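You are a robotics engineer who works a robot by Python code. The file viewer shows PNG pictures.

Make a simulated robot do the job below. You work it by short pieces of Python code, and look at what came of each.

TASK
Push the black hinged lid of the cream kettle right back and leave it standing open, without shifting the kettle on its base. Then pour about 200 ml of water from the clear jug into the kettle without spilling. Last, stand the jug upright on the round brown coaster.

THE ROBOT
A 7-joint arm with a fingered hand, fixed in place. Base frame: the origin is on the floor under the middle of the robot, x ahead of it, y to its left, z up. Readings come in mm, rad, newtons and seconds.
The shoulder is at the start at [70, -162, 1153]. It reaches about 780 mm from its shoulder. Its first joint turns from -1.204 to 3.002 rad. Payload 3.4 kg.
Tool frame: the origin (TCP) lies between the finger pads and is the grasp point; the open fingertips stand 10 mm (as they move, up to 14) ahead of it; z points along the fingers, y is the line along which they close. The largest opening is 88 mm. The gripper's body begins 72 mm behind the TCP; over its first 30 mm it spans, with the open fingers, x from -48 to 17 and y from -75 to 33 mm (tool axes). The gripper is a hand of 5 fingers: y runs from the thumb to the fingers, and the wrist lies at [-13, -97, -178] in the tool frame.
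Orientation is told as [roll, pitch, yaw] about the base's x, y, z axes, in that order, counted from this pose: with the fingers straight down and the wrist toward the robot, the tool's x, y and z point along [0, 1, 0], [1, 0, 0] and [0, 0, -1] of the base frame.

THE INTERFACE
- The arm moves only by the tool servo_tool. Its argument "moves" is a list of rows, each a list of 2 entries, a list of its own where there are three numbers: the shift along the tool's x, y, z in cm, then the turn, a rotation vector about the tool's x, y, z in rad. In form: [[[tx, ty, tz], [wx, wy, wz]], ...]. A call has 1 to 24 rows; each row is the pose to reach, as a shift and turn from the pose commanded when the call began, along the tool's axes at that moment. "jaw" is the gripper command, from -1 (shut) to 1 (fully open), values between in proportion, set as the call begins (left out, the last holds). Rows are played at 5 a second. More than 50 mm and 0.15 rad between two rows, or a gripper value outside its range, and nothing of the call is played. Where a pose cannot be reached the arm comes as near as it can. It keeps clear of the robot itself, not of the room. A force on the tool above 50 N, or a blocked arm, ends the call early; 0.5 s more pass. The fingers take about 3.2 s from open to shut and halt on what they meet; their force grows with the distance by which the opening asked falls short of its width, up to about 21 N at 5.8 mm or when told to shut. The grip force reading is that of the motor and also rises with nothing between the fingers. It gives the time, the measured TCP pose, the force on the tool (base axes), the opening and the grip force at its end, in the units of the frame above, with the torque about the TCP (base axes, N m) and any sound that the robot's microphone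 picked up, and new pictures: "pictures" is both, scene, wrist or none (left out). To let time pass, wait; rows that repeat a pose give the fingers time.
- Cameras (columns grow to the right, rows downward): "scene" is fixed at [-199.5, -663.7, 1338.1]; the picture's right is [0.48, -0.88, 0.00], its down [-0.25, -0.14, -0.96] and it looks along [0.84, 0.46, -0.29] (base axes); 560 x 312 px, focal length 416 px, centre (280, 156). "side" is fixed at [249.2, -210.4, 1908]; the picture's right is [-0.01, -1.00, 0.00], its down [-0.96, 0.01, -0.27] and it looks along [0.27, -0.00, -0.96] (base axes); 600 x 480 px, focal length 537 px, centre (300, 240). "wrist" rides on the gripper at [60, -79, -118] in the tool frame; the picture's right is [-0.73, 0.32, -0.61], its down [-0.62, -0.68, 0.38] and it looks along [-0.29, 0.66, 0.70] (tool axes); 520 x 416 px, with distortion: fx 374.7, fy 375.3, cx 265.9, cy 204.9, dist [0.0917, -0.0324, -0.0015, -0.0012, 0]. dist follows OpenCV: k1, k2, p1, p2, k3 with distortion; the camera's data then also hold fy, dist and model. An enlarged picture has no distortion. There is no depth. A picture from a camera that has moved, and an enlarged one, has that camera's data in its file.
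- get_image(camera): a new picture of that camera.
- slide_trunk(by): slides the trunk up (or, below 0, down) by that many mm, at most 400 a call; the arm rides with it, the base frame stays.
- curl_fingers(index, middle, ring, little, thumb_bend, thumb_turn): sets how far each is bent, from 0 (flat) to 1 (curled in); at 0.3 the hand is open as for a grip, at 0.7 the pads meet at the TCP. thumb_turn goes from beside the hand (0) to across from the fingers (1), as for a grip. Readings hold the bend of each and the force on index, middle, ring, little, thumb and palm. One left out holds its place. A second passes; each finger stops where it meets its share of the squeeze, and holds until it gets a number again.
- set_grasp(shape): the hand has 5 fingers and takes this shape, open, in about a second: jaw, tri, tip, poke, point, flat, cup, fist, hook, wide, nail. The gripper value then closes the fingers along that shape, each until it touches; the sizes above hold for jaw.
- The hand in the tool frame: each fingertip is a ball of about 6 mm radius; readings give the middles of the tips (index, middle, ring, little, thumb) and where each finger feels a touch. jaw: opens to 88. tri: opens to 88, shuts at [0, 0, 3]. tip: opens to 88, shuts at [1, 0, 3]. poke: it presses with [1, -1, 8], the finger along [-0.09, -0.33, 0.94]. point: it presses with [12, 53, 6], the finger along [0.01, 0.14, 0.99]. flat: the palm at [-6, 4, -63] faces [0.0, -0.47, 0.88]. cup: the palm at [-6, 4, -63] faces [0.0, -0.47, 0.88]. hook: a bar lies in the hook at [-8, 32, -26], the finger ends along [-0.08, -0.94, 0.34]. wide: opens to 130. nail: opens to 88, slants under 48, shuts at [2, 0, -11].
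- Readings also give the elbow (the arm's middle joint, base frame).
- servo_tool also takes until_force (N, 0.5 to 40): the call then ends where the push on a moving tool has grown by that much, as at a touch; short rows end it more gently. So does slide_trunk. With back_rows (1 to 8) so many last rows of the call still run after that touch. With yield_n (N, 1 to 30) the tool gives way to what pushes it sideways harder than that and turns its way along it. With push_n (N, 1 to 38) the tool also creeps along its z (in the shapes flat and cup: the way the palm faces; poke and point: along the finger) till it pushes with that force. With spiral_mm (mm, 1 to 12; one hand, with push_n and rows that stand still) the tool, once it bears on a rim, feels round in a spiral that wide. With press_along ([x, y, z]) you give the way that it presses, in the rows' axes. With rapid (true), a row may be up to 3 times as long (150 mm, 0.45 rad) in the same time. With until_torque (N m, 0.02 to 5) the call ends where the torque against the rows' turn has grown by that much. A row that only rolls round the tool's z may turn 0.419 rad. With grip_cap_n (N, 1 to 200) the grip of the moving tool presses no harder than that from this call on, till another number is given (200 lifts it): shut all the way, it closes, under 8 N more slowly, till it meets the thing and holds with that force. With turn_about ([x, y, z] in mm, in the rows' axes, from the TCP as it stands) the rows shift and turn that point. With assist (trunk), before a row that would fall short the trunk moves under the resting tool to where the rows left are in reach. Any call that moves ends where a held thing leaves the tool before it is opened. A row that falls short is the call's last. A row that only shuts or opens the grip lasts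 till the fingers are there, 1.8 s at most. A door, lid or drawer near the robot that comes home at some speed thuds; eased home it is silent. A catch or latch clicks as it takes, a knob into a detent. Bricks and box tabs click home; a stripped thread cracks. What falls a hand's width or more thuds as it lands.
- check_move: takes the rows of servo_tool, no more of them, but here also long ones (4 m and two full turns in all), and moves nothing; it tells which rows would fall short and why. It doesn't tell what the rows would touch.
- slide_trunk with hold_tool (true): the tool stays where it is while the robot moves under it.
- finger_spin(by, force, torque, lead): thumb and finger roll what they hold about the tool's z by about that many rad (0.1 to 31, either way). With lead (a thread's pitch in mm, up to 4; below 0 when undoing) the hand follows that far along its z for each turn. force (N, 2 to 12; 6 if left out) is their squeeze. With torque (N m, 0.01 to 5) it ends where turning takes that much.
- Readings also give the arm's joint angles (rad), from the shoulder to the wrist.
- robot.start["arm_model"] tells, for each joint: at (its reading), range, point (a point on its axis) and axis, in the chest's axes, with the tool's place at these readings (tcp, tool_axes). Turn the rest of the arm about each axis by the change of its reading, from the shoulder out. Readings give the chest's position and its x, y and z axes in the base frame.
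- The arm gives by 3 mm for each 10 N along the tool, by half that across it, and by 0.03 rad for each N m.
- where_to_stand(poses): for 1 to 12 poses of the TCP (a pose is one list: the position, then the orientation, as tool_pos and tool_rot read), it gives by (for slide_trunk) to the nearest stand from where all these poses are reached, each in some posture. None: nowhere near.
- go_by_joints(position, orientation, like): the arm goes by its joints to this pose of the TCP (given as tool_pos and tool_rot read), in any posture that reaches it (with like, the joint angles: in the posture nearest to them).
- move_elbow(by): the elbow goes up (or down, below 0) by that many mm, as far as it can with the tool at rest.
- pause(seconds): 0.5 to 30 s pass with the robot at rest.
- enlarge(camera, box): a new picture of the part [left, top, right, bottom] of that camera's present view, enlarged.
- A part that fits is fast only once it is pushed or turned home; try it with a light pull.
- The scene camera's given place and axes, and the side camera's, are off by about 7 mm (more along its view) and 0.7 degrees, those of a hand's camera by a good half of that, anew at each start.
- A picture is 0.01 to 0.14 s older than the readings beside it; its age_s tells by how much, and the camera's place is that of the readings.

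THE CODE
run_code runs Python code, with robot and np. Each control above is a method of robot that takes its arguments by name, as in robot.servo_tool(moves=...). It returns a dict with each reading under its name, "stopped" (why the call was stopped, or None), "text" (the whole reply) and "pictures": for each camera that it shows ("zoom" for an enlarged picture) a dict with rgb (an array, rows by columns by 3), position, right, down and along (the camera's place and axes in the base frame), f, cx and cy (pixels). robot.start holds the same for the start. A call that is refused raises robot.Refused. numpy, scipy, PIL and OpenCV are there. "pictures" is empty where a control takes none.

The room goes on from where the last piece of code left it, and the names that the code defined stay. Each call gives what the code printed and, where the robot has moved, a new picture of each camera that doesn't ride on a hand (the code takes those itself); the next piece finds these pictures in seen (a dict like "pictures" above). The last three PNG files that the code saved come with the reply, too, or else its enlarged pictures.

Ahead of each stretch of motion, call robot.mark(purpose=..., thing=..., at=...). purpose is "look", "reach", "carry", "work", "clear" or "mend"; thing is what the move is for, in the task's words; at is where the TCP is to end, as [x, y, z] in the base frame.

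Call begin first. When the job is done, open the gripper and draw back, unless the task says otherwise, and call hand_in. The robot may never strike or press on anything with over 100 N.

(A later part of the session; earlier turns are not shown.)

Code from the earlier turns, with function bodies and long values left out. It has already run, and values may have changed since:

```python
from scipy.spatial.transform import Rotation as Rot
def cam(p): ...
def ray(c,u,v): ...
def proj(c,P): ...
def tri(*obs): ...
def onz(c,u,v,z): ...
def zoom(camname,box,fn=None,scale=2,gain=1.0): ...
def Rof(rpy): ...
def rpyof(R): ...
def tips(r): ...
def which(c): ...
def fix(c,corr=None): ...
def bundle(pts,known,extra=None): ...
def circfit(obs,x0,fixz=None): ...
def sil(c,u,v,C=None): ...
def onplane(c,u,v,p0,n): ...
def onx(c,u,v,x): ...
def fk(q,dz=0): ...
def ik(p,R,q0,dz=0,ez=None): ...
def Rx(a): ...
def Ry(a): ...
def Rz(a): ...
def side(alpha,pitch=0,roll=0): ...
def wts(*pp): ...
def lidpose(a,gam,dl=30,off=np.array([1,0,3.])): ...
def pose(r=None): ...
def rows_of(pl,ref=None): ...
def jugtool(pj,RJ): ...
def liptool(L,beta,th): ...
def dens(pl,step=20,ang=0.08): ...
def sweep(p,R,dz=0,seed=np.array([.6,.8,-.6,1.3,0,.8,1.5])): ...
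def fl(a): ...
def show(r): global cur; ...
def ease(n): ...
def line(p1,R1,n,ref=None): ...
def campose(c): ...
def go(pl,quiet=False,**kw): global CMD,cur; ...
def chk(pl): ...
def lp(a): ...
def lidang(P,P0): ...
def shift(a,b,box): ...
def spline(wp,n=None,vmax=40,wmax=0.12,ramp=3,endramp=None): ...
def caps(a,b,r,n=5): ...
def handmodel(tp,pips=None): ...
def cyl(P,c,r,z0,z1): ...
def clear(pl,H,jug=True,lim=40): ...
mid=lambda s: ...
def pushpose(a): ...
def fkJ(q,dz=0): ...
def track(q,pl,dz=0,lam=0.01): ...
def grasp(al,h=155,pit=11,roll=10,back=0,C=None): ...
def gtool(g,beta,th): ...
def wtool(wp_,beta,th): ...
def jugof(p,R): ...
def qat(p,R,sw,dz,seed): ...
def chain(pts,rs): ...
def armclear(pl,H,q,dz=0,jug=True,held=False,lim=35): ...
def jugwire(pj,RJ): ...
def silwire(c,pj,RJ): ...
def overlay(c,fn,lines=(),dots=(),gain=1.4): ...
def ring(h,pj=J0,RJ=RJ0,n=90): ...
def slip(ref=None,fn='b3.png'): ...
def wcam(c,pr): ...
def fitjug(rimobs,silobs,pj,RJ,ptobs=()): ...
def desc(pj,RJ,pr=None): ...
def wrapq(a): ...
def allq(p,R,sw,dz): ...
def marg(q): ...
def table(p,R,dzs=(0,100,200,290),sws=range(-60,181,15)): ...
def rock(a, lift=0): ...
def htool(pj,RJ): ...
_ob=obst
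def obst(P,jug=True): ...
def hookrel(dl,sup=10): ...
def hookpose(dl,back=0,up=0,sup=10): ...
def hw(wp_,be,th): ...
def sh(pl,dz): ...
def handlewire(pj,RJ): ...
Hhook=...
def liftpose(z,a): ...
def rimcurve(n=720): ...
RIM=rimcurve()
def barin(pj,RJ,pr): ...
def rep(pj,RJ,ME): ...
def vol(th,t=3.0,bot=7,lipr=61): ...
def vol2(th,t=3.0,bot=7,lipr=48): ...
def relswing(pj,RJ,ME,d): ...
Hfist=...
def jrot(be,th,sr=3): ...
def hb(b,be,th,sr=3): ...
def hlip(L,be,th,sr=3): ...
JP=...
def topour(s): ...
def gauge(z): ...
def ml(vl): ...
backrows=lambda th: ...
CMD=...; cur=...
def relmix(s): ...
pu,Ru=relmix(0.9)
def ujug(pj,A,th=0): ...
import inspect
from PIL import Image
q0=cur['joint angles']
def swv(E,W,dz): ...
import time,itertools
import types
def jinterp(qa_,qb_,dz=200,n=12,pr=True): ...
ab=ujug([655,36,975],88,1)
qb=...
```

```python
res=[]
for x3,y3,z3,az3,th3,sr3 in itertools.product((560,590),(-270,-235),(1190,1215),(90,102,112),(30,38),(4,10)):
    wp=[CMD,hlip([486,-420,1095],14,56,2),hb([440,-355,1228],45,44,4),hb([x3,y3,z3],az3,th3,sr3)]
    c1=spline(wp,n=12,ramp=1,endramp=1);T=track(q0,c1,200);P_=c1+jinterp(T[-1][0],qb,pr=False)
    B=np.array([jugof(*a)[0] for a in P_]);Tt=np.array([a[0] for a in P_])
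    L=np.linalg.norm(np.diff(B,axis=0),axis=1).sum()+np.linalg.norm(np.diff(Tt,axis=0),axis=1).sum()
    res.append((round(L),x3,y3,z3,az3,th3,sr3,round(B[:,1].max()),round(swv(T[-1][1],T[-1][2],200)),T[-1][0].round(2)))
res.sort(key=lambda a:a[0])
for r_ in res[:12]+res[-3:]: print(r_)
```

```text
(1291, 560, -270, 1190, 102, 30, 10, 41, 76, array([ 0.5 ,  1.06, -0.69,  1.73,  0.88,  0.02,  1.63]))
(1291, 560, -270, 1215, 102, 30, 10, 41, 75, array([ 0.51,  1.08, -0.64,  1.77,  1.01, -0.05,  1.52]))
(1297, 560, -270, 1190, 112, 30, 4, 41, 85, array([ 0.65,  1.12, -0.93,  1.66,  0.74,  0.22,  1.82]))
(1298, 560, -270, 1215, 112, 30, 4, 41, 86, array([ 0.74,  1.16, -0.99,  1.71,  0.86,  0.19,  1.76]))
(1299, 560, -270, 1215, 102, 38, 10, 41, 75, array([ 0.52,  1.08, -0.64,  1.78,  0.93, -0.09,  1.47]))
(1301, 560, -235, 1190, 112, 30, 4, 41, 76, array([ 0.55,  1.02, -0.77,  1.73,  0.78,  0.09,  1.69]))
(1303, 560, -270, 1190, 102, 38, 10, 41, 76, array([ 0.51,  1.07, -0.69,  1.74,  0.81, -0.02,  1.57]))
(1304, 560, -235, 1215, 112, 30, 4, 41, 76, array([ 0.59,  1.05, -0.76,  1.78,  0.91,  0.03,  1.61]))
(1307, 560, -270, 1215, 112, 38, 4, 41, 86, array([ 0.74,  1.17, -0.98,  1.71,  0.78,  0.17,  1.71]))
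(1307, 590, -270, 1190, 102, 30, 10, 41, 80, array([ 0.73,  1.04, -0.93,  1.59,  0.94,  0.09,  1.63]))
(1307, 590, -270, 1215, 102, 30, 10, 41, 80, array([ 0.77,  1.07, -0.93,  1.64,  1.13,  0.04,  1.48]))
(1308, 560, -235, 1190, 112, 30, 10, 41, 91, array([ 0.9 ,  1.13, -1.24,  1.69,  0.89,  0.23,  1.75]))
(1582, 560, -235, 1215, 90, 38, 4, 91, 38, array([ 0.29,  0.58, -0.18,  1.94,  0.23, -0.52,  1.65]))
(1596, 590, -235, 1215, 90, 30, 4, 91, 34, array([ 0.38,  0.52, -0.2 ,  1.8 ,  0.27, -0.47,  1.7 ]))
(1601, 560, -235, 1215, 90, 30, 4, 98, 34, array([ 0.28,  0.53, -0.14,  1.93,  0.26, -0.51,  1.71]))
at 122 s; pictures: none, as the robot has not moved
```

```python
w3=hb([560,-265,1205],106,31,8)
wp=[CMD,hlip([486,-420,1095],14,56,2),hb([440,-355,1228],45,44,4),w3]
c1=spline(wp,n=24,ramp=3,endramp=2.5);T=track(q0,c1,200);q3=T[-1][0];print(q3.round(2),swv(T[-1][1],T[-1][2],200))
rr=np.array(rows_of(c1,CMD));print('max step',max(Rot.from_matrix(a[1].T@b[1]).magnitude() for a,b in zip([CMD]+c1,c1)),max(np.linalg.norm(a[0]-b[0]) for a,b in zip([CMD]+c1,c1)))
print(chk(c1)['text'])
armclear(c1,Hfist,q0,dz=200,jug=False,held=True,lim=45)
res=[]
for x4,y4,z4,az4,sr4 in itertools.product((600,630),(-230,-170),(1110,1140),(100,110,118),(0,-10)):
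    c2=spline([c1[-1],hb([x4,y4,z4],az4,12,sr4),ab],n=14,ramp=1,endramp=1);T2=track(q3,c2,200)
    res.append((round(swv(T2[-1][1],T2[-1][2],200)),x4,y4,z4,az4,sr4,T2[-1][0].round(2)))
res.sort(key=lambda a:-a[0])
for r_ in res[:10]+res[-3:]: print(r_)
_=jinterp(q3,qb)
```

```text
[ 0.6   1.11 -0.81  1.74  0.92  0.07  1.62] 80.23676759209224
max step 0.09811647659793113 32.70454724422203
every row is in reach
fingertips at the last pose, as now bent (base frame): [[546.0, -249.0, 1219.0], [549.0, -255.0, 1205.0], [549.0, -258.0, 1193.0], [556.0, -258.0, 1178.0], [593.0, -248.0, 1260.0]]
0 [ 406. -483. 1141.] [-0.01  0.2   0.37  2.06 -1.04 -1.13  1.64] [  94. -231. 1051.] 0  JUG{'lid': 7, 'knob': 33, 'kettle': 22}
1 [ 400. -485. 1147.] [-0.03  0.2   0.39  2.09 -0.99 -1.11  1.65] [  87. -233. 1051.] 0  JUG{'lid': 6, 'knob': 34, 'kettle': 29}
2 [ 391. -489. 1156.] [-0.06  0.21  0.43  2.14 -0.93 -1.09  1.69] [  77. -236. 1052.] 0  JUG{'lid': 6, 'knob': 39, 'kettle': 41}
3 [ 384. -490. 1167.] [-0.09  0.21  0.47  2.19 -0.85 -1.06  1.73] [  67. -238. 1052.] 0  JUG{'lid': 14}
4 [ 384. -484. 1178.] [-0.11  0.21  0.5   2.24 -0.77 -1.03  1.76] [  62. -240. 1052.] 0  JUG{'lid': 28}
5 [ 394. -469. 1190.] [-0.11  0.22  0.48  2.28 -0.71 -1.02  1.77] [  62. -240. 1053.] 0  JUG{'lid': 41}
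6 [ 412. -446. 1199.] [-0.09  0.22  0.44  2.3  -0.66 -1.01  1.76] [  68. -241. 1053.] 0 
7 [ 433. -422. 1207.] [-0.06  0.23  0.38  2.31 -0.62 -1.01  1.75] [  78. -242. 1053.] 0  JUG{'kettle': 44}
8 [ 454. -397. 1212.] [-0.03  0.24  0.32  2.31 -0.58 -1.01  1.73] [  89. -244. 1054.] 0  JUG{'kettle': 36}
9 [ 475. -373. 1217.] [ 0.01  0.26  0.26  2.3  -0.53 -1.01  1.71] [ 100. -248. 1056.] 0  JUG{'kettle': 32}
10 [ 496. -349. 1220.] [ 0.05  0.28  0.21  2.28 -0.47 -1.    1.7 ] [ 112. -253. 1059.] 0  JUG{'kettle': 35}
11 [ 514. -327. 1223.] [ 0.08  0.31  0.17  2.26 -0.39 -0.98  1.69] [ 121. -261. 1063.] 0  JUG{'kettle': 37}
12 [ 528. -308. 1224.] [ 0.1   0.35  0.14  2.23 -0.29 -0.95  1.68] [ 127. -270. 1068.] 0  JUG{'kettle': 45}
13 [ 540. -292. 1225.] [ 0.12  0.39  0.11  2.21 -0.2  -0.91  1.68] [ 132. -282. 1073.] 0 
14 [ 549. -278. 1224.] [ 0.13  0.44  0.09  2.18 -0.09 -0.87  1.68] [ 135. -294. 1080.] 0 
15 [ 556. -266. 1224.] [ 0.14  0.49  0.06  2.14  0.02 -0.81  1.68] [ 137. -309. 1088.] 0 
16 [ 562. -255. 1222.] [ 0.15  0.55  0.04  2.1   0.14 -0.73  1.68] [ 138. -324. 1097.] 0 
17 [ 566. -245. 1220.] [ 0.16  0.62 -0.    2.05  0.26 -0.65  1.67] [ 139. -341. 1109.] 0 
18 [ 570. -236. 1218.] [ 0.18  0.7  -0.05  2.    0.38 -0.55  1.66] [ 141. -358. 1124.] 0 
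19 [ 572. -228. 1216.] [ 0.21  0.78 -0.13  1.94  0.52 -0.43  1.64] [ 144. -377. 1142.] 0 
20 [ 574. -220. 1213.] [ 0.27  0.89 -0.26  1.88  0.66 -0.29  1.62] [ 149. -396. 1166.] 0 
21 [ 575. -213. 1210.] [ 0.39  1.01 -0.48  1.8   0.83 -0.11  1.59] [ 160. -416. 1200.] 0 
22 [ 576. -208. 1208.] [ 0.54  1.09 -0.71  1.75  0.91  0.02  1.6 ] [ 170. -426. 1226.] 0 
23 [ 576. -207. 1208.] [ 0.6   1.11 -0.81  1.74  0.92  0.07  1.62] [ 174. -429. 1235.] 0 
(-17, 600, -230, 1110, 118, 0, array([ 0.48, -0.26,  0.05,  1.16,  0.92,  0.05,  0.75]))
(-17, 630, -230, 1110, 118, 0, array([ 0.48, -0.26,  0.04,  1.16,  0.96,  0.05,  0.71]))
(-17, 630, -230, 1110, 118, -10, array([ 0.48, -0.26,  0.05,  1.16,  0.87,  0.04,  0.79]))
(-18, 600, -230, 1110, 110, 0, array([ 0.49, -0.27,  0.06,  1.16,  0.74,  0.04,  0.91]))
(-18, 600, -230, 1110, 118, -10, array([ 0.49, -0.27,  0.06,  1.16,  0.78,  0.04,  0.87]))
(-18, 600, -230, 1140, 118, 0, array([ 0.49, -0.27,  0.06,  1.16,  0.75,  0.04,  0.9 ]))
(-18, 600, -170, 1110, 118, 0, array([ 0.49, -0.27,  0.06,  1.16,  0.72,  0.04,  0.93]))
(-18, 630, -230, 1110, 110, 0, array([ 0.49, -0.27,  0.05,  1.16,  0.82,  0.04,  0.84]))
(-18, 630, -230, 1110, 110, -10, array([ 0.49, -0.27,  0.06,  1.16,  0.7 ,  0.04,  0.94]))
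(-18, 630, -230, 1140, 110, 0, array([ 0.49, -0.27,  0.07,  1.16,  0.64,  0.04,  1.  ]))
(-20, 600, -170, 1140, 100, 0, array([ 0.49, -0.29,  0.09,  1.16,  0.28,  0.03,  1.35]))
(-20, 600, -170, 1140, 100, -10, array([ 0.49, -0.29,  0.09,  1.16,  0.25,  0.03,  1.37]))
(-20, 630, -170, 1140, 100, -10, array([ 0.49, -0.29,  0.09,  1.16,  0.28,  0.03,  1.34]))
0.0 [ 576. -207. 1208.] base [ 540. -247. 1042.] tilt 31 fwd 31 side 4 az 115 {}
0.08 [ 585. -189. 1204.] base [ 550. -212. 1035.] tilt 25 fwd 25 side 1 az 115 {}
0.17 [ 594. -172. 1201.] base [ 560. -179. 1030.] tilt 20 fwd 20 side -1 az 114 {}
0.25 [ 604. -156. 1198.] base [ 571. -147. 1027.] tilt 16 fwd 16 side -4 az 113 {}
0.33 [ 615. -141. 1195.] base [ 583. -117. 1025.] tilt 13 fwd 11 side -6 az 111 {}
0.42 [ 627. -126. 1190.] base [ 594.  -90. 1022.] tilt 10 fwd 8 side -7 az 110 {}
0.5 [ 638. -112. 1184.] base [ 606.  -65. 1019.] tilt 9 fwd 4 side -8 az 107 {}
0.58 [ 649.  -98. 1177.] base [ 617.  -41. 1016.] tilt 8 fwd 1 side -7 az 105 {'wall': 80}
0.67 [ 660.  -84. 1169.] base [ 627.  -21. 1010.] tilt 7 fwd -1 side -7 az 102 {'wall': 69}
0.75 [ 670.  -70. 1161.] base [ 637.   -2. 1004.] tilt 6 fwd -2 side -5 az 99 {'wall': 60}
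0.83 [ 679.  -56. 1151.] base [645.  15. 996.] tilt 4 fwd -3 side -4 az 95 {'wall': 51}
0.92 [ 686.  -43. 1142.] base [651.  29. 987.] tilt 3 fwd -2 side -2 az 92 {'wall': 43}
1.0 [ 692.  -30. 1133.] base [656.  41. 978.] tilt 1 fwd -1 side 1 az 88 {'wall': 36}
at 122 s; pictures: scene, side
```

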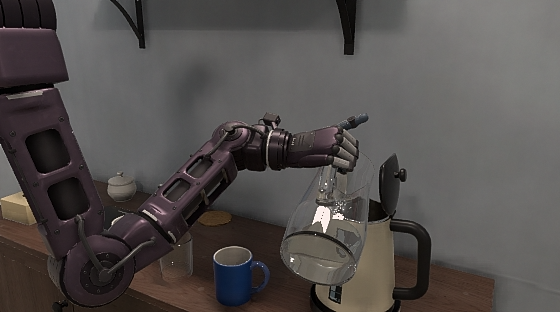

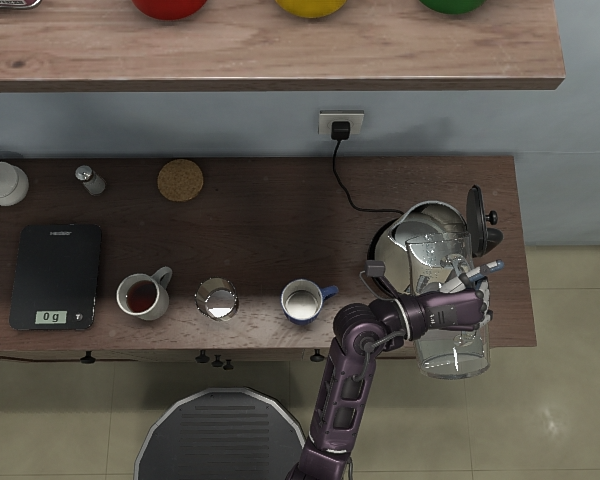

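```python
w3=hb([562,-262,1205],104,30,7)
wp=[CMD,hlip([487,-408,1097],14,56,2),hb([442,-350,1232],45,43,4),w3]
c1=spline(wp,n=24,ramp=3,endramp=3)
armclear(c1[:14],Hfist,q0,dz=200,jug=False,held=True,lim=45)
ck=chk(c1);print(ck['text'])
assert 'every row' in ck['text']
robot.mark(purpose='carry',thing='clear jug',at=fl(ujug([687,41.6,803.5],88)[0]))
r=go(c1,pictures='wrist')
Image.fromarray(r['pictures']['wrist']['rgb']).resize((1040,832),Image.LANCZOS).save('w.png')
```

```text
0 [ 406. -482. 1141.] [-0.01  0.19  0.36  2.06 -1.04 -1.13  1.64] [  94. -231. 1051.] 0  JUG{'lid': 8, 'knob': 34, 'kettle': 23}
1 [ 400. -482. 1147.] [-0.03  0.19  0.38  2.09 -1.   -1.12  1.65] [  87. -232. 1051.] 0  JUG{'lid': 9, 'knob': 37, 'kettle': 30}
2 [ 392. -482. 1157.] [-0.06  0.19  0.42  2.15 -0.94 -1.1   1.68] [  78. -232. 1051.] 0  JUG{'lid': 12, 'knob': 44, 'kettle': 42}
3 [ 385. -479. 1168.] [-0.09  0.19  0.45  2.21 -0.87 -1.07  1.72] [  69. -232. 1050.] 0  JUG{'lid': 23}
4 [ 385. -471. 1180.] [-0.1   0.19  0.46  2.26 -0.81 -1.06  1.74] [  64. -232. 1050.] 0  JUG{'lid': 39}
5 [ 394. -456. 1192.] [-0.1   0.19  0.45  2.3  -0.75 -1.04  1.76] [  65. -231. 1050.] 0 
6 [ 412. -434. 1202.] [-0.08  0.19  0.41  2.33 -0.7  -1.04  1.75] [  72. -232. 1050.] 0 
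7 [ 433. -411. 1210.] [-0.05  0.21  0.36  2.33 -0.65 -1.03  1.74] [  83. -234. 1051.] 0 
8 [ 455. -389. 1217.] [-0.01  0.22  0.3   2.33 -0.6  -1.03  1.72] [  94. -237. 1053.] 0  JUG{'kettle': 40}
9 [ 477. -366. 1221.] [ 0.03  0.24  0.25  2.31 -0.55 -1.02  1.71] [ 106. -241. 1055.] 0  JUG{'kettle': 38}
10 [ 498. -344. 1225.] [ 0.07  0.26  0.2   2.29 -0.48 -1.01  1.69] [ 117. -248. 1058.] 0  JUG{'kettle': 38}
11 [ 515. -324. 1227.] [ 0.1   0.29  0.17  2.26 -0.39 -0.99  1.69] [ 126. -255. 1062.] 0  JUG{'kettle': 42}
12 [ 530. -307. 1229.] [ 0.12  0.33  0.14  2.23 -0.3  -0.96  1.68] [ 132. -265. 1067.] 0 
13 [ 541. -291. 1229.] [ 0.13  0.37  0.11  2.21 -0.2  -0.92  1.69] [ 136. -276. 1072.] 0 
every row is in reach
fingertips at the last pose, as now bent (base frame): [[549.0, -245.0, 1219.0], [551.0, -252.0, 1205.0], [552.0, -255.0, 1193.0], [559.0, -255.0, 1178.0], [596.0, -247.0, 1260.0]]
stopped None
clock 127.3
tool_pos [581.0, -206.0, 1208.6]
tool_rot [1.466, -0.143, -0.463]
force [-0.3, 0.6, -10.9]
wrist_torque [0.05, -0.54, 0.01]
opening 1.2
grip_force 21.2
finger forces [14.3, 8.9, 8.1, 6.3, 6.3, 16.4]
fingertips [[5.0, -7.4, -48.6], [-9.0, -4.5, -53.3], [-23.1, -4.6, -54.7], [-37.4, -0.5, -50.0], [41.8, 40.3, -34.8]]
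bend [1.0, 1.0, 1.0, 0.93, 0.75, 0.13]
joint angles [0.436, 1.004, -0.552, 1.782, 0.81, -0.063, 1.646]
elbow [164.3, -410.8, 1203.0]
chest position [2.0, -3.7, 1350.6]
** touch [[7.0, -5.9, -50.0], [-8.6, -2.4, -55.3], [-22.7, -2.1, -56.5], [-40.3, 13.3, -59.9], [18.8, -1.9, -57.4]]
** joints allow a turn about the tool's z of [2.269, -1.571]
   meas-cmd [-0.3 -1.2 -0.4] [ 0.008 -0.001  0.002]
at 127 s; pictures: scene, side, w.png
```

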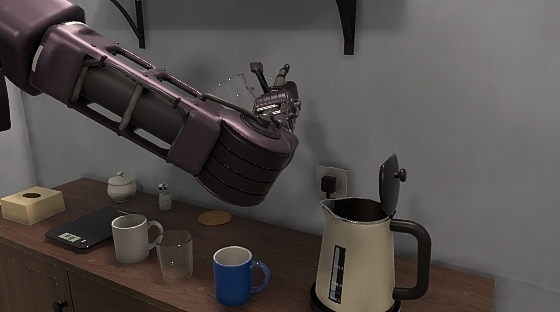

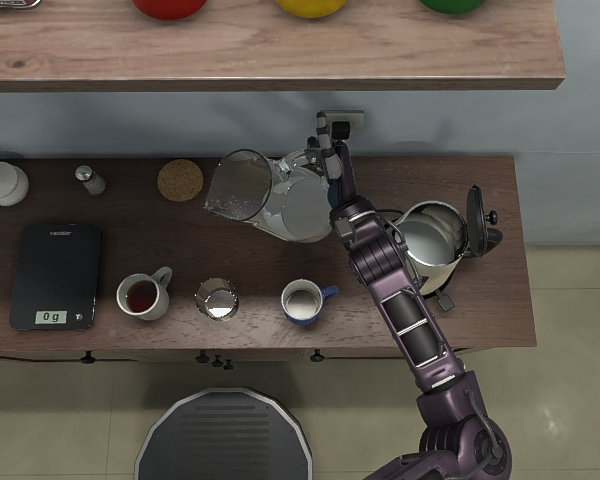

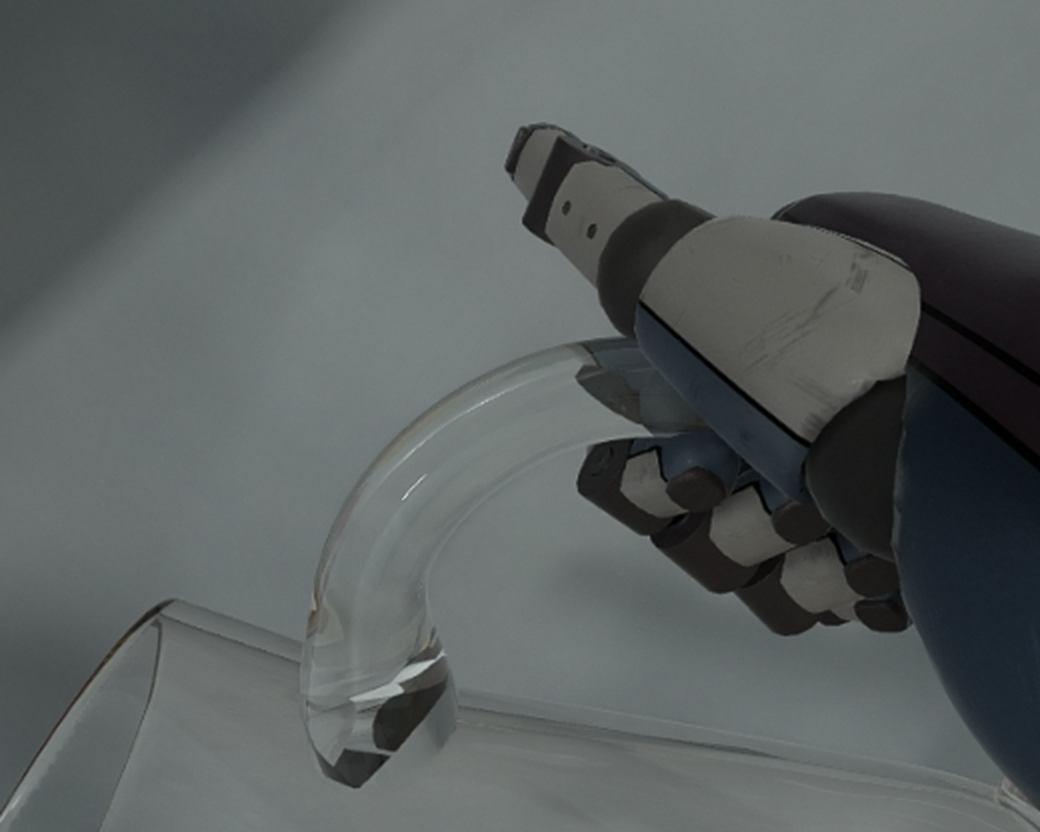

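```python
q3=np.array(cur['joint angles'])
for x_,sw in ((666,85),(666,95)):
    ab=ujug([x_,41.6,965],88,0)
    qb=[q for q,E in allq(*ab,sw,200) if marg(q)>0 and q[5]>0][0];print('---',sw,qb.round(2),marg(qb).round(2))
    _=jinterp(q3,qb,n=8)
    low=(ab[0]-[0,0,140],ab[1]);f_=ujug([687,41.6,803.5],88)
    pl=[low,ujug([687,41.6,815],88),f_,(f_[0]+[-12,-15,0],f_[1]),(f_[0]+[-20,-50,10],f_[1]),(f_[0]+[-40,-90,60],f_[1])]
    armclear(pl,Hfist,qb,dz=60,jug=False,held=False,lim=45)
    print([round(swv(E,W,60)) for q,E,W,e in track(qb,pl,60)])
```

```text
--- 85 [ 1.03  0.26 -1.61  1.03  2.32  0.96  0.96] 0.46
0.0 [ 578. -201. 1210.] base [ 540. -236. 1044.] tilt 30 fwd 29 side 3 az 112 {}
0.12 [ 590. -170. 1198.] base [ 551. -176. 1028.] tilt 20 fwd 20 side 0 az 113 {}
0.25 [ 605. -141. 1188.] base [ 564. -121. 1019.] tilt 12 fwd 11 side -3 az 114 {}
0.38 [ 622. -114. 1177.] base [ 578.  -72. 1014.] tilt 6 fwd 4 side -5 az 112 {}
0.5 [ 640.  -90. 1165.] base [ 594.  -31. 1007.] tilt 5 fwd -2 side -5 az 110 {'wall': 85}
0.62 [ 657.  -68. 1151.] base [611.   3. 999.] tilt 7 fwd -5 side -4 az 106 {'wall': 71}
0.75 [ 674.  -50. 1138.] base [629.  27. 988.] tilt 7 fwd -6 side -3 az 101 {'wall': 59}
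0.88 [ 690.  -36. 1127.] base [647.  42. 977.] tilt 5 fwd -5 side -1 az 95 {'wall': 45}
1.0 [ 703.  -28. 1122.] base [667.  46. 968.] tilt 2 fwd -2 side 1 az 88 {'wall': 25}
0 [703. -28. 983.] [ 1.03  0.26 -1.61  1.03  2.32  0.96  0.96] [ 332. -215. 1055.] 0  hand{'glass': 31, 'wall': 45} arm{'glass': 17}
1 [724. -28. 973.] [ 1.04  0.17 -1.62  0.8   2.26  0.87  1.09] [ 336. -185. 1054.] 0  hand{'glass': 42, 'wall': 24} arm{'glass': 26}
2 [724. -28. 961.] [ 1.02  0.14 -1.64  0.72  2.22  0.86  1.15] [ 333. -175. 1050.] 0  hand{'glass': 38, 'wall': 24} arm{'glass': 18}
3 [712. -43. 961.] [ 1.01  0.23 -1.63  0.87  2.24  0.9   1.09] [ 330. -204. 1049.] 0  hand{'glass': 27, 'wall': 36} arm{'glass': 12}
4 [704. -78. 971.] [ 1.02  0.36 -1.63  1.04  2.26  0.91  1.06] [ 324. -245. 1056.] 0  hand{'glass': 34, 'wall': 44} arm{'bmug': 40, 'glass': 20}
5 [ 684. -118. 1021.] [ 1.08  0.59 -1.61  1.37  2.37  0.94  0.91] [ 310. -309. 1084.] 0 
[85, 86, 87, 87, 89, 91]
--- 95 [ 1.11  0.25 -1.79  1.03  2.42  1.02  1.04] 0.39
0.0 [ 578. -201. 1210.] base [ 540. -236. 1044.] tilt 30 fwd 29 side 3 az 112 {}
0.12 [ 589. -165. 1196.] base [ 548. -168. 1027.] tilt 19 fwd 19 side 1 az 114 {}
0.25 [ 603. -131. 1185.] base [ 557. -107. 1018.] tilt 9 fwd 9 side -2 az 115 {}
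0.38 [ 619. -102. 1173.] base [ 569.  -55. 1013.] tilt 4 fwd 1 side -4 az 114 {}
0.5 [ 637.  -76. 1159.] base [ 583.  -11. 1006.] tilt 6 fwd -5 side -4 az 112 {'wall': 85}
0.62 [ 654.  -54. 1144.] base [599.  21. 997.] tilt 9 fwd -8 side -3 az 108 {'wall': 71}
0.75 [ 671.  -38. 1131.] base [619.  43. 985.] tilt 9 fwd -9 side -1 az 102 {'wall': 60}
0.88 [ 688.  -29. 1122.] base [641.  51. 974.] tilt 6 fwd -6 side 1 az 95 {'wall': 50}
1.0 [ 703.  -28. 1122.] base [667.  46. 968.] tilt 2 fwd -2 side 1 az 88 {'wall': 25}
0 [703. -28. 983.] [ 1.11  0.26 -1.79  1.03  2.42  1.02  1.03] [ 342. -212. 1072.] 0  hand{'glass': 31, 'wall': 45} arm{'glass': 17}
1 [724. -28. 973.] [ 1.1   0.16 -1.8   0.8   2.37  0.92  1.15] [ 343. -183. 1067.] 0  hand{'glass': 42, 'wall': 24} arm{'glass': 27}
2 [724. -28. 961.] [ 1.08  0.13 -1.81  0.72  2.34  0.91  1.2 ] [ 340. -173. 1060.] 0  hand{'glass': 38, 'wall': 24} arm{'glass': 19}
3 [712. -43. 961.] [ 1.08  0.22 -1.81  0.87  2.35  0.96  1.16] [ 338. -201. 1062.] 0  hand{'glass': 27, 'wall': 36} arm{'glass': 12}
4 [704. -78. 971.] [ 1.11  0.35 -1.81  1.04  2.36  0.98  1.14] [ 334. -242. 1072.] 0  hand{'glass': 34, 'wall': 44} arm{'glass': 20}
5 [ 684. -118. 1021.] [ 1.2   0.58 -1.8   1.37  2.43  1.02  1.01] [ 323. -306. 1106.] 0 
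[95, 96, 97, 97, 99, 100]
at 127 s; pictures: none, as the robot has not moved
```

```python
ab=ujug([670,41.6,968],88,0)
qb=[q for q,E in allq(*ab,83,200) if marg(q)>0 and q[5]>0][0]
robot.mark(purpose='carry',thing='clear jug',at=fl(ab[0]))
try:
    r=robot.go_by_joints(position=fl(ab[0]),orientation=fl(rpyof(ab[1])),like=fl(qb));show(r);CMD=ab;print(r['text'][:600])
    print('meas-cmd',(pose(r)[0]-CMD[0]).round(1),Rot.from_matrix(pose(r)[1]@CMD[1].T).as_rotvec().round(3))
except robot.Refused as e: print('refused',e)
```

```text
refused it found no way there; nothing moved
at 127 s; pictures: scene, side
```

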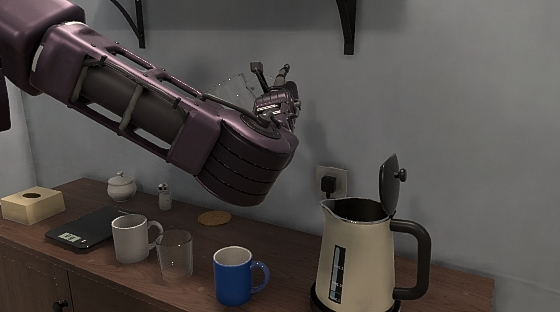

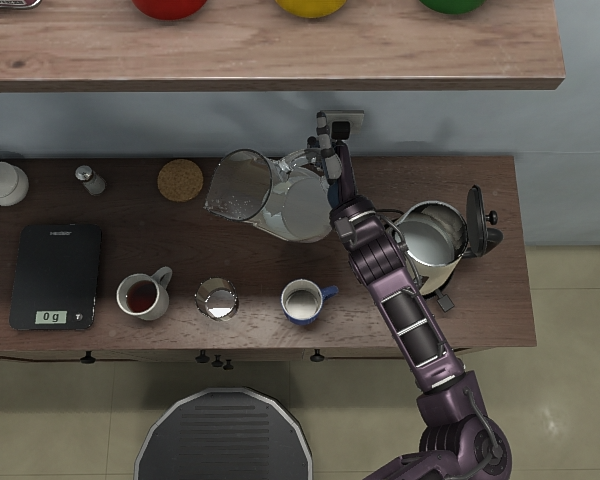

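```python
for b_,A,sw in (([635,30,1020],90,85),([620,10,1020],90,85),([600,0,1020],90,85)):
    ab=ujug(b_,A,0)
    qb=[q for q,E in allq(*ab,sw,200) if marg(q)>0 and q[5]>0][0];print('---',sw,qb.round(2),marg(qb).round(2))
    _=jinterp(q3,qb,n=6)
    low=(ab[0]-[0,0,140],ab[1]);f_=ujug([687,41.6,803.5],88)
    pl=[low,ujug([670,38,850],88),ujug([687,41.6,815],88),f_]
    armclear(pl,Hfist,qb,dz=60,jug=False,held=False,lim=45)
    print([round(swv(E,W,60)) for q,E,W,e in track(qb,pl,60)])
print(rpyof(ab[1]),np.abs(Rof(rpyof(ab[1]))-ab[1]).max())
```

```text
--- 85 [ 1.09  0.45 -1.58  1.42  2.45  1.03  0.75] 0.38
0.0 [ 578. -201. 1210.] base [ 540. -236. 1044.] tilt 30 fwd 29 side 3 az 112 {}
0.17 [ 583. -152. 1219.] base [ 554. -153. 1047.] tilt 19 fwd 19 side -4 az 115 {}
0.33 [ 595. -116. 1229.] base [ 569.  -84. 1059.] tilt 13 fwd 9 side -10 az 114 {}
0.5 [ 614.  -89. 1231.] base [ 587.  -30. 1069.] tilt 12 fwd 1 side -12 az 112 {}
0.67 [ 636.  -66. 1222.] base [ 606.    8. 1067.] tilt 12 fwd -5 side -11 az 107 {}
0.83 [ 657.  -48. 1202.] base [ 623.   30. 1050.] tilt 8 fwd -6 side -6 az 99 {'wall': 73}
1.0 [ 674.  -38. 1177.] base [ 635.   35. 1023.] tilt 2 fwd -2 side 1 az 90 {'wall': 56}
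0 [ 675.  -38. 1038.] [ 1.09  0.45 -1.58  1.42  2.45  1.03  0.75] [ 328. -270. 1079.] 0 
1 [ 707.  -31. 1008.] [ 1.07  0.31 -1.59  1.11  2.38  0.95  0.88] [ 336. -227. 1067.] 0  hand{'wall': 41} arm{'glass': 39}
2 [724. -28. 973.] [ 1.04  0.17 -1.62  0.8   2.25  0.87  1.08] [ 335. -185. 1054.] 0  hand{'glass': 42, 'wall': 24} arm{'glass': 26}
3 [724. -28. 961.] [ 1.02  0.14 -1.63  0.72  2.22  0.86  1.14] [ 333. -175. 1049.] 0  hand{'glass': 38, 'wall': 24} arm{'glass': 18}
[85, 85, 86, 86]
--- 85 [ 1.07  0.53 -1.57  1.51  2.43  1.04  0.74] 0.37
0.0 [ 578. -201. 1210.] base [ 540. -236. 1044.] tilt 30 fwd 29 side 3 az 112 {}
0.17 [ 579. -153. 1222.] base [ 552. -155. 1050.] tilt 20 fwd 20 side -4 az 115 {}
0.33 [ 588. -119. 1234.] base [ 564.  -89. 1064.] tilt 15 fwd 10 side -10 az 115 {}
0.5 [ 603.  -95. 1238.] base [ 580.  -39. 1074.] tilt 13 fwd 2 side -13 az 112 {}
0.67 [ 623.  -78. 1229.] base [ 597.   -5. 1072.] tilt 12 fwd -4 side -12 az 107 {}
0.83 [ 643.  -64. 1207.] base [ 612.   13. 1054.] tilt 9 fwd -6 side -7 az 99 {'wall': 85}
1.0 [ 659.  -58. 1177.] base [ 620.   15. 1023.] tilt 2 fwd -2 side 1 az 90 {'wall': 71}
0 [ 660.  -58. 1038.] [ 1.07  0.53 -1.57  1.51  2.44  1.04  0.74] [ 316. -293. 1077.] 0 
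1 [ 707.  -31. 1008.] [ 1.06  0.31 -1.57  1.11  2.37  0.94  0.87] [ 334. -227. 1064.] 0  hand{'wall': 41} arm{'glass': 39}
2 [724. -28. 973.] [ 1.03  0.17 -1.6   0.8   2.24  0.86  1.08] [ 334. -185. 1052.] 0  hand{'glass': 42, 'wall': 24} arm{'glass': 25}
3 [724. -28. 961.] [ 1.02  0.14 -1.61  0.72  2.2   0.85  1.14] [ 332. -175. 1048.] 0  hand{'glass': 38, 'wall': 24} arm{'glass': 18}
[85, 83, 85, 85]
--- 85 [ 1.04  0.59 -1.56  1.62  2.43  1.08  0.71] 0.33
0.0 [ 578. -201. 1210.] base [ 540. -236. 1044.] tilt 30 fwd 29 side 3 az 112 {}
0.17 [ 575. -151. 1225.] base [ 549. -155. 1053.] tilt 21 fwd 20 side -4 az 115 {}
0.33 [ 579. -118. 1240.] base [ 559.  -90. 1069.] tilt 16 fwd 11 side -11 az 115 {}
0.5 [ 590.  -97. 1245.] base [ 571.  -42. 1081.] tilt 15 fwd 3 side -15 az 112 {}
0.67 [ 608.  -82. 1236.] base [ 585.  -10. 1079.] tilt 14 fwd -3 side -13 az 107 {}
0.83 [ 626.  -72. 1212.] base [ 597.    6. 1059.] tilt 9 fwd -5 side -8 az 99 {}
1.0 [ 639.  -68. 1177.] base [ 600.    5. 1023.] tilt 2 fwd -2 side 1 az 90 {}
0 [ 640.  -68. 1038.] [ 1.04  0.59 -1.56  1.62  2.43  1.08  0.71] [ 305. -310. 1075.] 0 
1 [ 707.  -31. 1008.] [ 1.05  0.31 -1.56  1.11  2.36  0.94  0.87] [ 334. -227. 1063.] 0  hand{'wall': 41} arm{'glass': 39}
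2 [724. -28. 973.] [ 1.03  0.17 -1.59  0.8   2.23  0.86  1.07] [ 334. -185. 1052.] 0  hand{'glass': 42, 'wall': 24} arm{'glass': 25}
3 [724. -28. 961.] [ 1.01  0.14 -1.6   0.72  2.19  0.85  1.14] [ 332. -175. 1047.] 0  hand{'glass': 38, 'wall': 24} arm{'glass': 17}
[85, 83, 84, 85]
[ 1.872  0.231 -0.818] 6.661338147750939e-16
at 127 s; pictures: none, as the robot has not moved
```

```python
def swivel_to(P_,q,sw,dz):
    p,R,P,J=fkJ(q,dz);s0=swv(P[3],P[5],dz)
    for s in np.linspace(s0,sw,40):
        c=allq(*P_,s,dz);q,E=min(c,key=lambda a:np.abs(a[0]-q).sum())
    return q,E
ab=ujug([668,41.6,975],88,0)
for b_,A in (([590,-150,990],110),([590,-150,990],114),([610,-140,990],108),([610,-140,990],112),([625,-110,985],108),([625,-110,985],112),([635,-70,985],112),([640,-30,980],114)):
    m_=ujug(b_,A,0);c2=spline([CMD,m_],n=8,ramp=1,endramp=1);q,E,W,e=track(q3,c2,200)[-1]
    s=f'{b_} {A} {q.round(2)} sw{swv(E,W,200):.0f}'
    for sw in (80,100):
        q_,E_=swivel_to(m_,q,sw,200);q4,E4,W4,e4=track(q_,[ab],200)[-1]
        s+=f'\n      ->{sw} dE{E_[2]-E[2]:.0f} {q_.round(2)} end {q4.round(2)} sw{swv(E4,W4,200):.0f}'
    print(s)
```

```text
[590, -150, 990] 110 [ 0.72  0.79 -1.    1.25  0.94  0.35  2.06] sw76
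      ->80 dE8 [ 0.76  0.81 -1.09  1.25  1.05  0.39  1.99] end [ 0.54 -0.23 -0.    1.06  0.85  0.11  0.89] sw-13
      ->100 dE51 [ 1.03  0.85 -1.58  1.25  1.45  0.6   1.85] end [ 0.95  0.27 -1.4   1.06  2.23  0.87  0.83] sw73
[590, -150, 990] 114 [ 0.84  0.8  -1.19  1.17  0.88  0.45  2.22] sw84
      ->80 dE-8 [ 0.8   0.78 -1.1   1.17  0.77  0.42  2.28] end [ 0.54 -0.27  0.07  1.06  0.41  0.08  1.26] sw-18
      ->100 dE32 [ 1.04  0.82 -1.58  1.17  1.25  0.6   2.05] end [ 0.89  0.26 -1.26  1.06  2.16  0.81  0.78] sw66
[610, -140, 990] 108 [ 0.74  0.72 -0.96  1.19  0.94  0.32  2.01] sw72
      ->80 dE16 [ 0.82  0.75 -1.14  1.19  1.17  0.4   1.89] end [ 0.66  0.1  -0.69  1.06  1.82  0.52  0.57] sw32
      ->100 dE57 [ 1.07  0.79 -1.62  1.19  1.53  0.6   1.8 ] end [ 0.98  0.27 -1.45  1.06  2.26  0.89  0.86] sw76
[610, -140, 990] 112 [ 0.86  0.73 -1.17  1.11  0.89  0.42  2.18] sw81
      ->80 dE-1 [ 0.85  0.73 -1.15  1.11  0.88  0.42  2.19] end [ 0.54 -0.25  0.04  1.06  0.62  0.09  1.08] sw-16
      ->100 dE37 [ 1.07  0.76 -1.61  1.11  1.33  0.6   2.01] end [ 0.92  0.26 -1.32  1.06  2.19  0.84  0.8 ] sw69
[625, -110, 985] 108 [ 0.76  0.62 -0.95  1.12  0.94  0.3   1.97] sw67
      ->80 dE23 [ 0.88  0.67 -1.22  1.12  1.27  0.42  1.8 ] end [ 0.72  0.17 -0.87  1.06  1.93  0.62  0.63] sw43
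      ->100 dE62 [ 1.09  0.69 -1.66  1.12  1.61  0.61  1.75] end [ 1.    0.28 -1.49  1.06  2.28  0.91  0.87] sw78
[625, -110, 985] 112 [ 0.88  0.64 -1.16  1.03  0.9   0.41  2.14] sw77
      ->80 dE5 [ 0.9   0.65 -1.22  1.04  0.98  0.43  2.1 ] end [ 0.54 -0.22 -0.02  1.06  0.94  0.12  0.81] sw-12
      ->100 dE40 [ 1.1   0.67 -1.65  1.04  1.4   0.6   1.96] end [ 0.94  0.27 -1.36  1.06  2.21  0.86  0.82] sw71
[635, -70, 985] 112 [ 0.86  0.54 -1.1   1.01  0.92  0.35  2.04] sw70
      ->80 dE16 [ 0.94  0.57 -1.29  1.01  1.17  0.43  1.92] end [ 0.66  0.1  -0.7   1.06  1.82  0.52  0.57] sw32
      ->100 dE50 [ 1.13  0.58 -1.7   1.01  1.54  0.6   1.84] end [ 0.98  0.27 -1.46  1.06  2.27  0.9   0.86] sw77
[640, -30, 980] 114 [ 0.89  0.44 -1.13  0.93  0.91  0.36  2.04] sw69
      ->80 dE16 [ 0.98  0.47 -1.35  0.94  1.19  0.45  1.92] end [ 0.68  0.13 -0.76  1.06  1.86  0.56  0.59] sw36
      ->100 dE48 [ 1.14  0.47 -1.74  0.94  1.55  0.61  1.85] end [ 0.99  0.28 -1.48  1.06  2.27  0.9   0.87] sw78
at 127 s; pictures: none, as the robot has not moved
```

```python
m_=ujug([630,-95,995],109,0)
c2=spline([CMD,m_],n=10,ramp=3,endramp=3)
armclear(c2,Hfist,q3,dz=200,jug=False,held=True,lim=60)
ck=chk(c2);print(ck['text']);assert 'every row' in ck['text']
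robot.mark(purpose='carry',thing='clear jug',at=fl(ujug([687,41.6,803.5],88)[0]))
r=go(c2,pictures='wrist');ME=pose(r)
RJ=ME[1]@Ru.T;pj=ME[0]-RJ@pu;print(pj.round(1))
Wc=r['pictures']['wrist']
Zs=zoom('side',[190,90,330,230]);Zc=zoom('scene',[170,60,330,200]);Zw=zoom('wrist',[0,120,380,416])
for z,fn in ((Zs,'a.png'),(Zc,'b.png'),(Zw,'c.png')):
    overlay(z,fn,[(pj+RIM@RJ.T)[::6],ring(3,pj,RJ,50)]+handlewire(pj,RJ)+silwire(fix(z),pj,RJ))
```

```text
0 [ 584. -203. 1208.] [ 0.47  1.   -0.59  1.75  0.82 -0.04  1.65] [ 172. -413. 1203.] 0 
1 [ 592. -199. 1204.] [ 0.49  0.97 -0.61  1.71  0.83 -0.03  1.65] [ 179. -407. 1197.] 0 
2 [ 605. -192. 1197.] [ 0.52  0.92 -0.64  1.65  0.85 -0.01  1.67] [ 190. -396. 1189.] 0 
3 [ 620. -184. 1189.] [ 0.56  0.86 -0.69  1.57  0.87  0.03  1.69] [ 204. -383. 1182.] 0 
4 [ 635. -176. 1181.] [ 0.61  0.8  -0.74  1.49  0.9   0.07  1.72] [ 218. -369. 1176.] 0 
5 [ 651. -167. 1173.] [ 0.66  0.74 -0.79  1.4   0.92  0.12  1.77] [ 233. -355. 1173.] 0 
6 [ 666. -159. 1165.] [ 0.71  0.69 -0.85  1.3   0.94  0.18  1.83] [ 248. -340. 1172.] 0  hand{'wall': 58}
7 [ 679. -152. 1158.] [ 0.75  0.64 -0.91  1.21  0.95  0.23  1.89] [ 261. -327. 1173.] 0  hand{'wall': 45}
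8 [ 687. -148. 1154.] [ 0.78  0.61 -0.94  1.15  0.95  0.26  1.93] [ 269. -318. 1174.] 0  hand{'wall': 37}
9 [ 690. -146. 1153.] [ 0.78  0.6  -0.96  1.12  0.95  0.27  1.95] [ 271. -315. 1174.] 0  hand{'wall': 34}
every row is in reach
fingertips at the last pose, as now bent (base frame): [[656.0, -185.0, 1145.0], [656.0, -185.0, 1130.0], [654.0, -181.0, 1116.0], [660.0, -174.0, 1104.0], [707.0, -209.0, 1173.0]]
stopped None
clock 130.5
tool_pos [687.1, -145.5, 1151.3]
tool_rot [1.867, 0.224, -0.489]
force [-1.0, 0.5, -12.0]
wrist_torque [-0.49, -0.64, 0.01]
opening 1.2
grip_force 21.2
finger forces [15.8, 9.5, 7.8, 7.3, 4.2, 24.3]
fingertips [[5.0, -7.4, -48.6], [-9.0, -4.5, -53.3], [-23.1, -4.6, -54.7], [-37.4, -0.5, -50.0], [41.8, 40.3, -34.8]]
bend [1.0, 1.0, 1.0, 0.93, 0.75, 0.13]
joint angles [0.75, 0.6, -0.909, 1.175, 0.974, 0.243, 1.88]
elbow [265.1, -320.3, 1168.4]
chest position [3.4, -3.0, 1350.4]
** touch [[5.7, -6.2, -49.4], [-8.0, -1.6, -55.3], [-23.3, -2.6, -57.5], [-40.0, 13.5, -58.7], [17.6, -2.2, -56.2]]
** joints allow a turn about the tool's z of [0.698, -0.698]
   meas-cmd [-2.6  0.9 -1.2] [-0.008 -0.003 -0.001]
[628.  -95.2 993.2]
at 131 s; pictures: scene, side, a.png, b.png, c.png
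```

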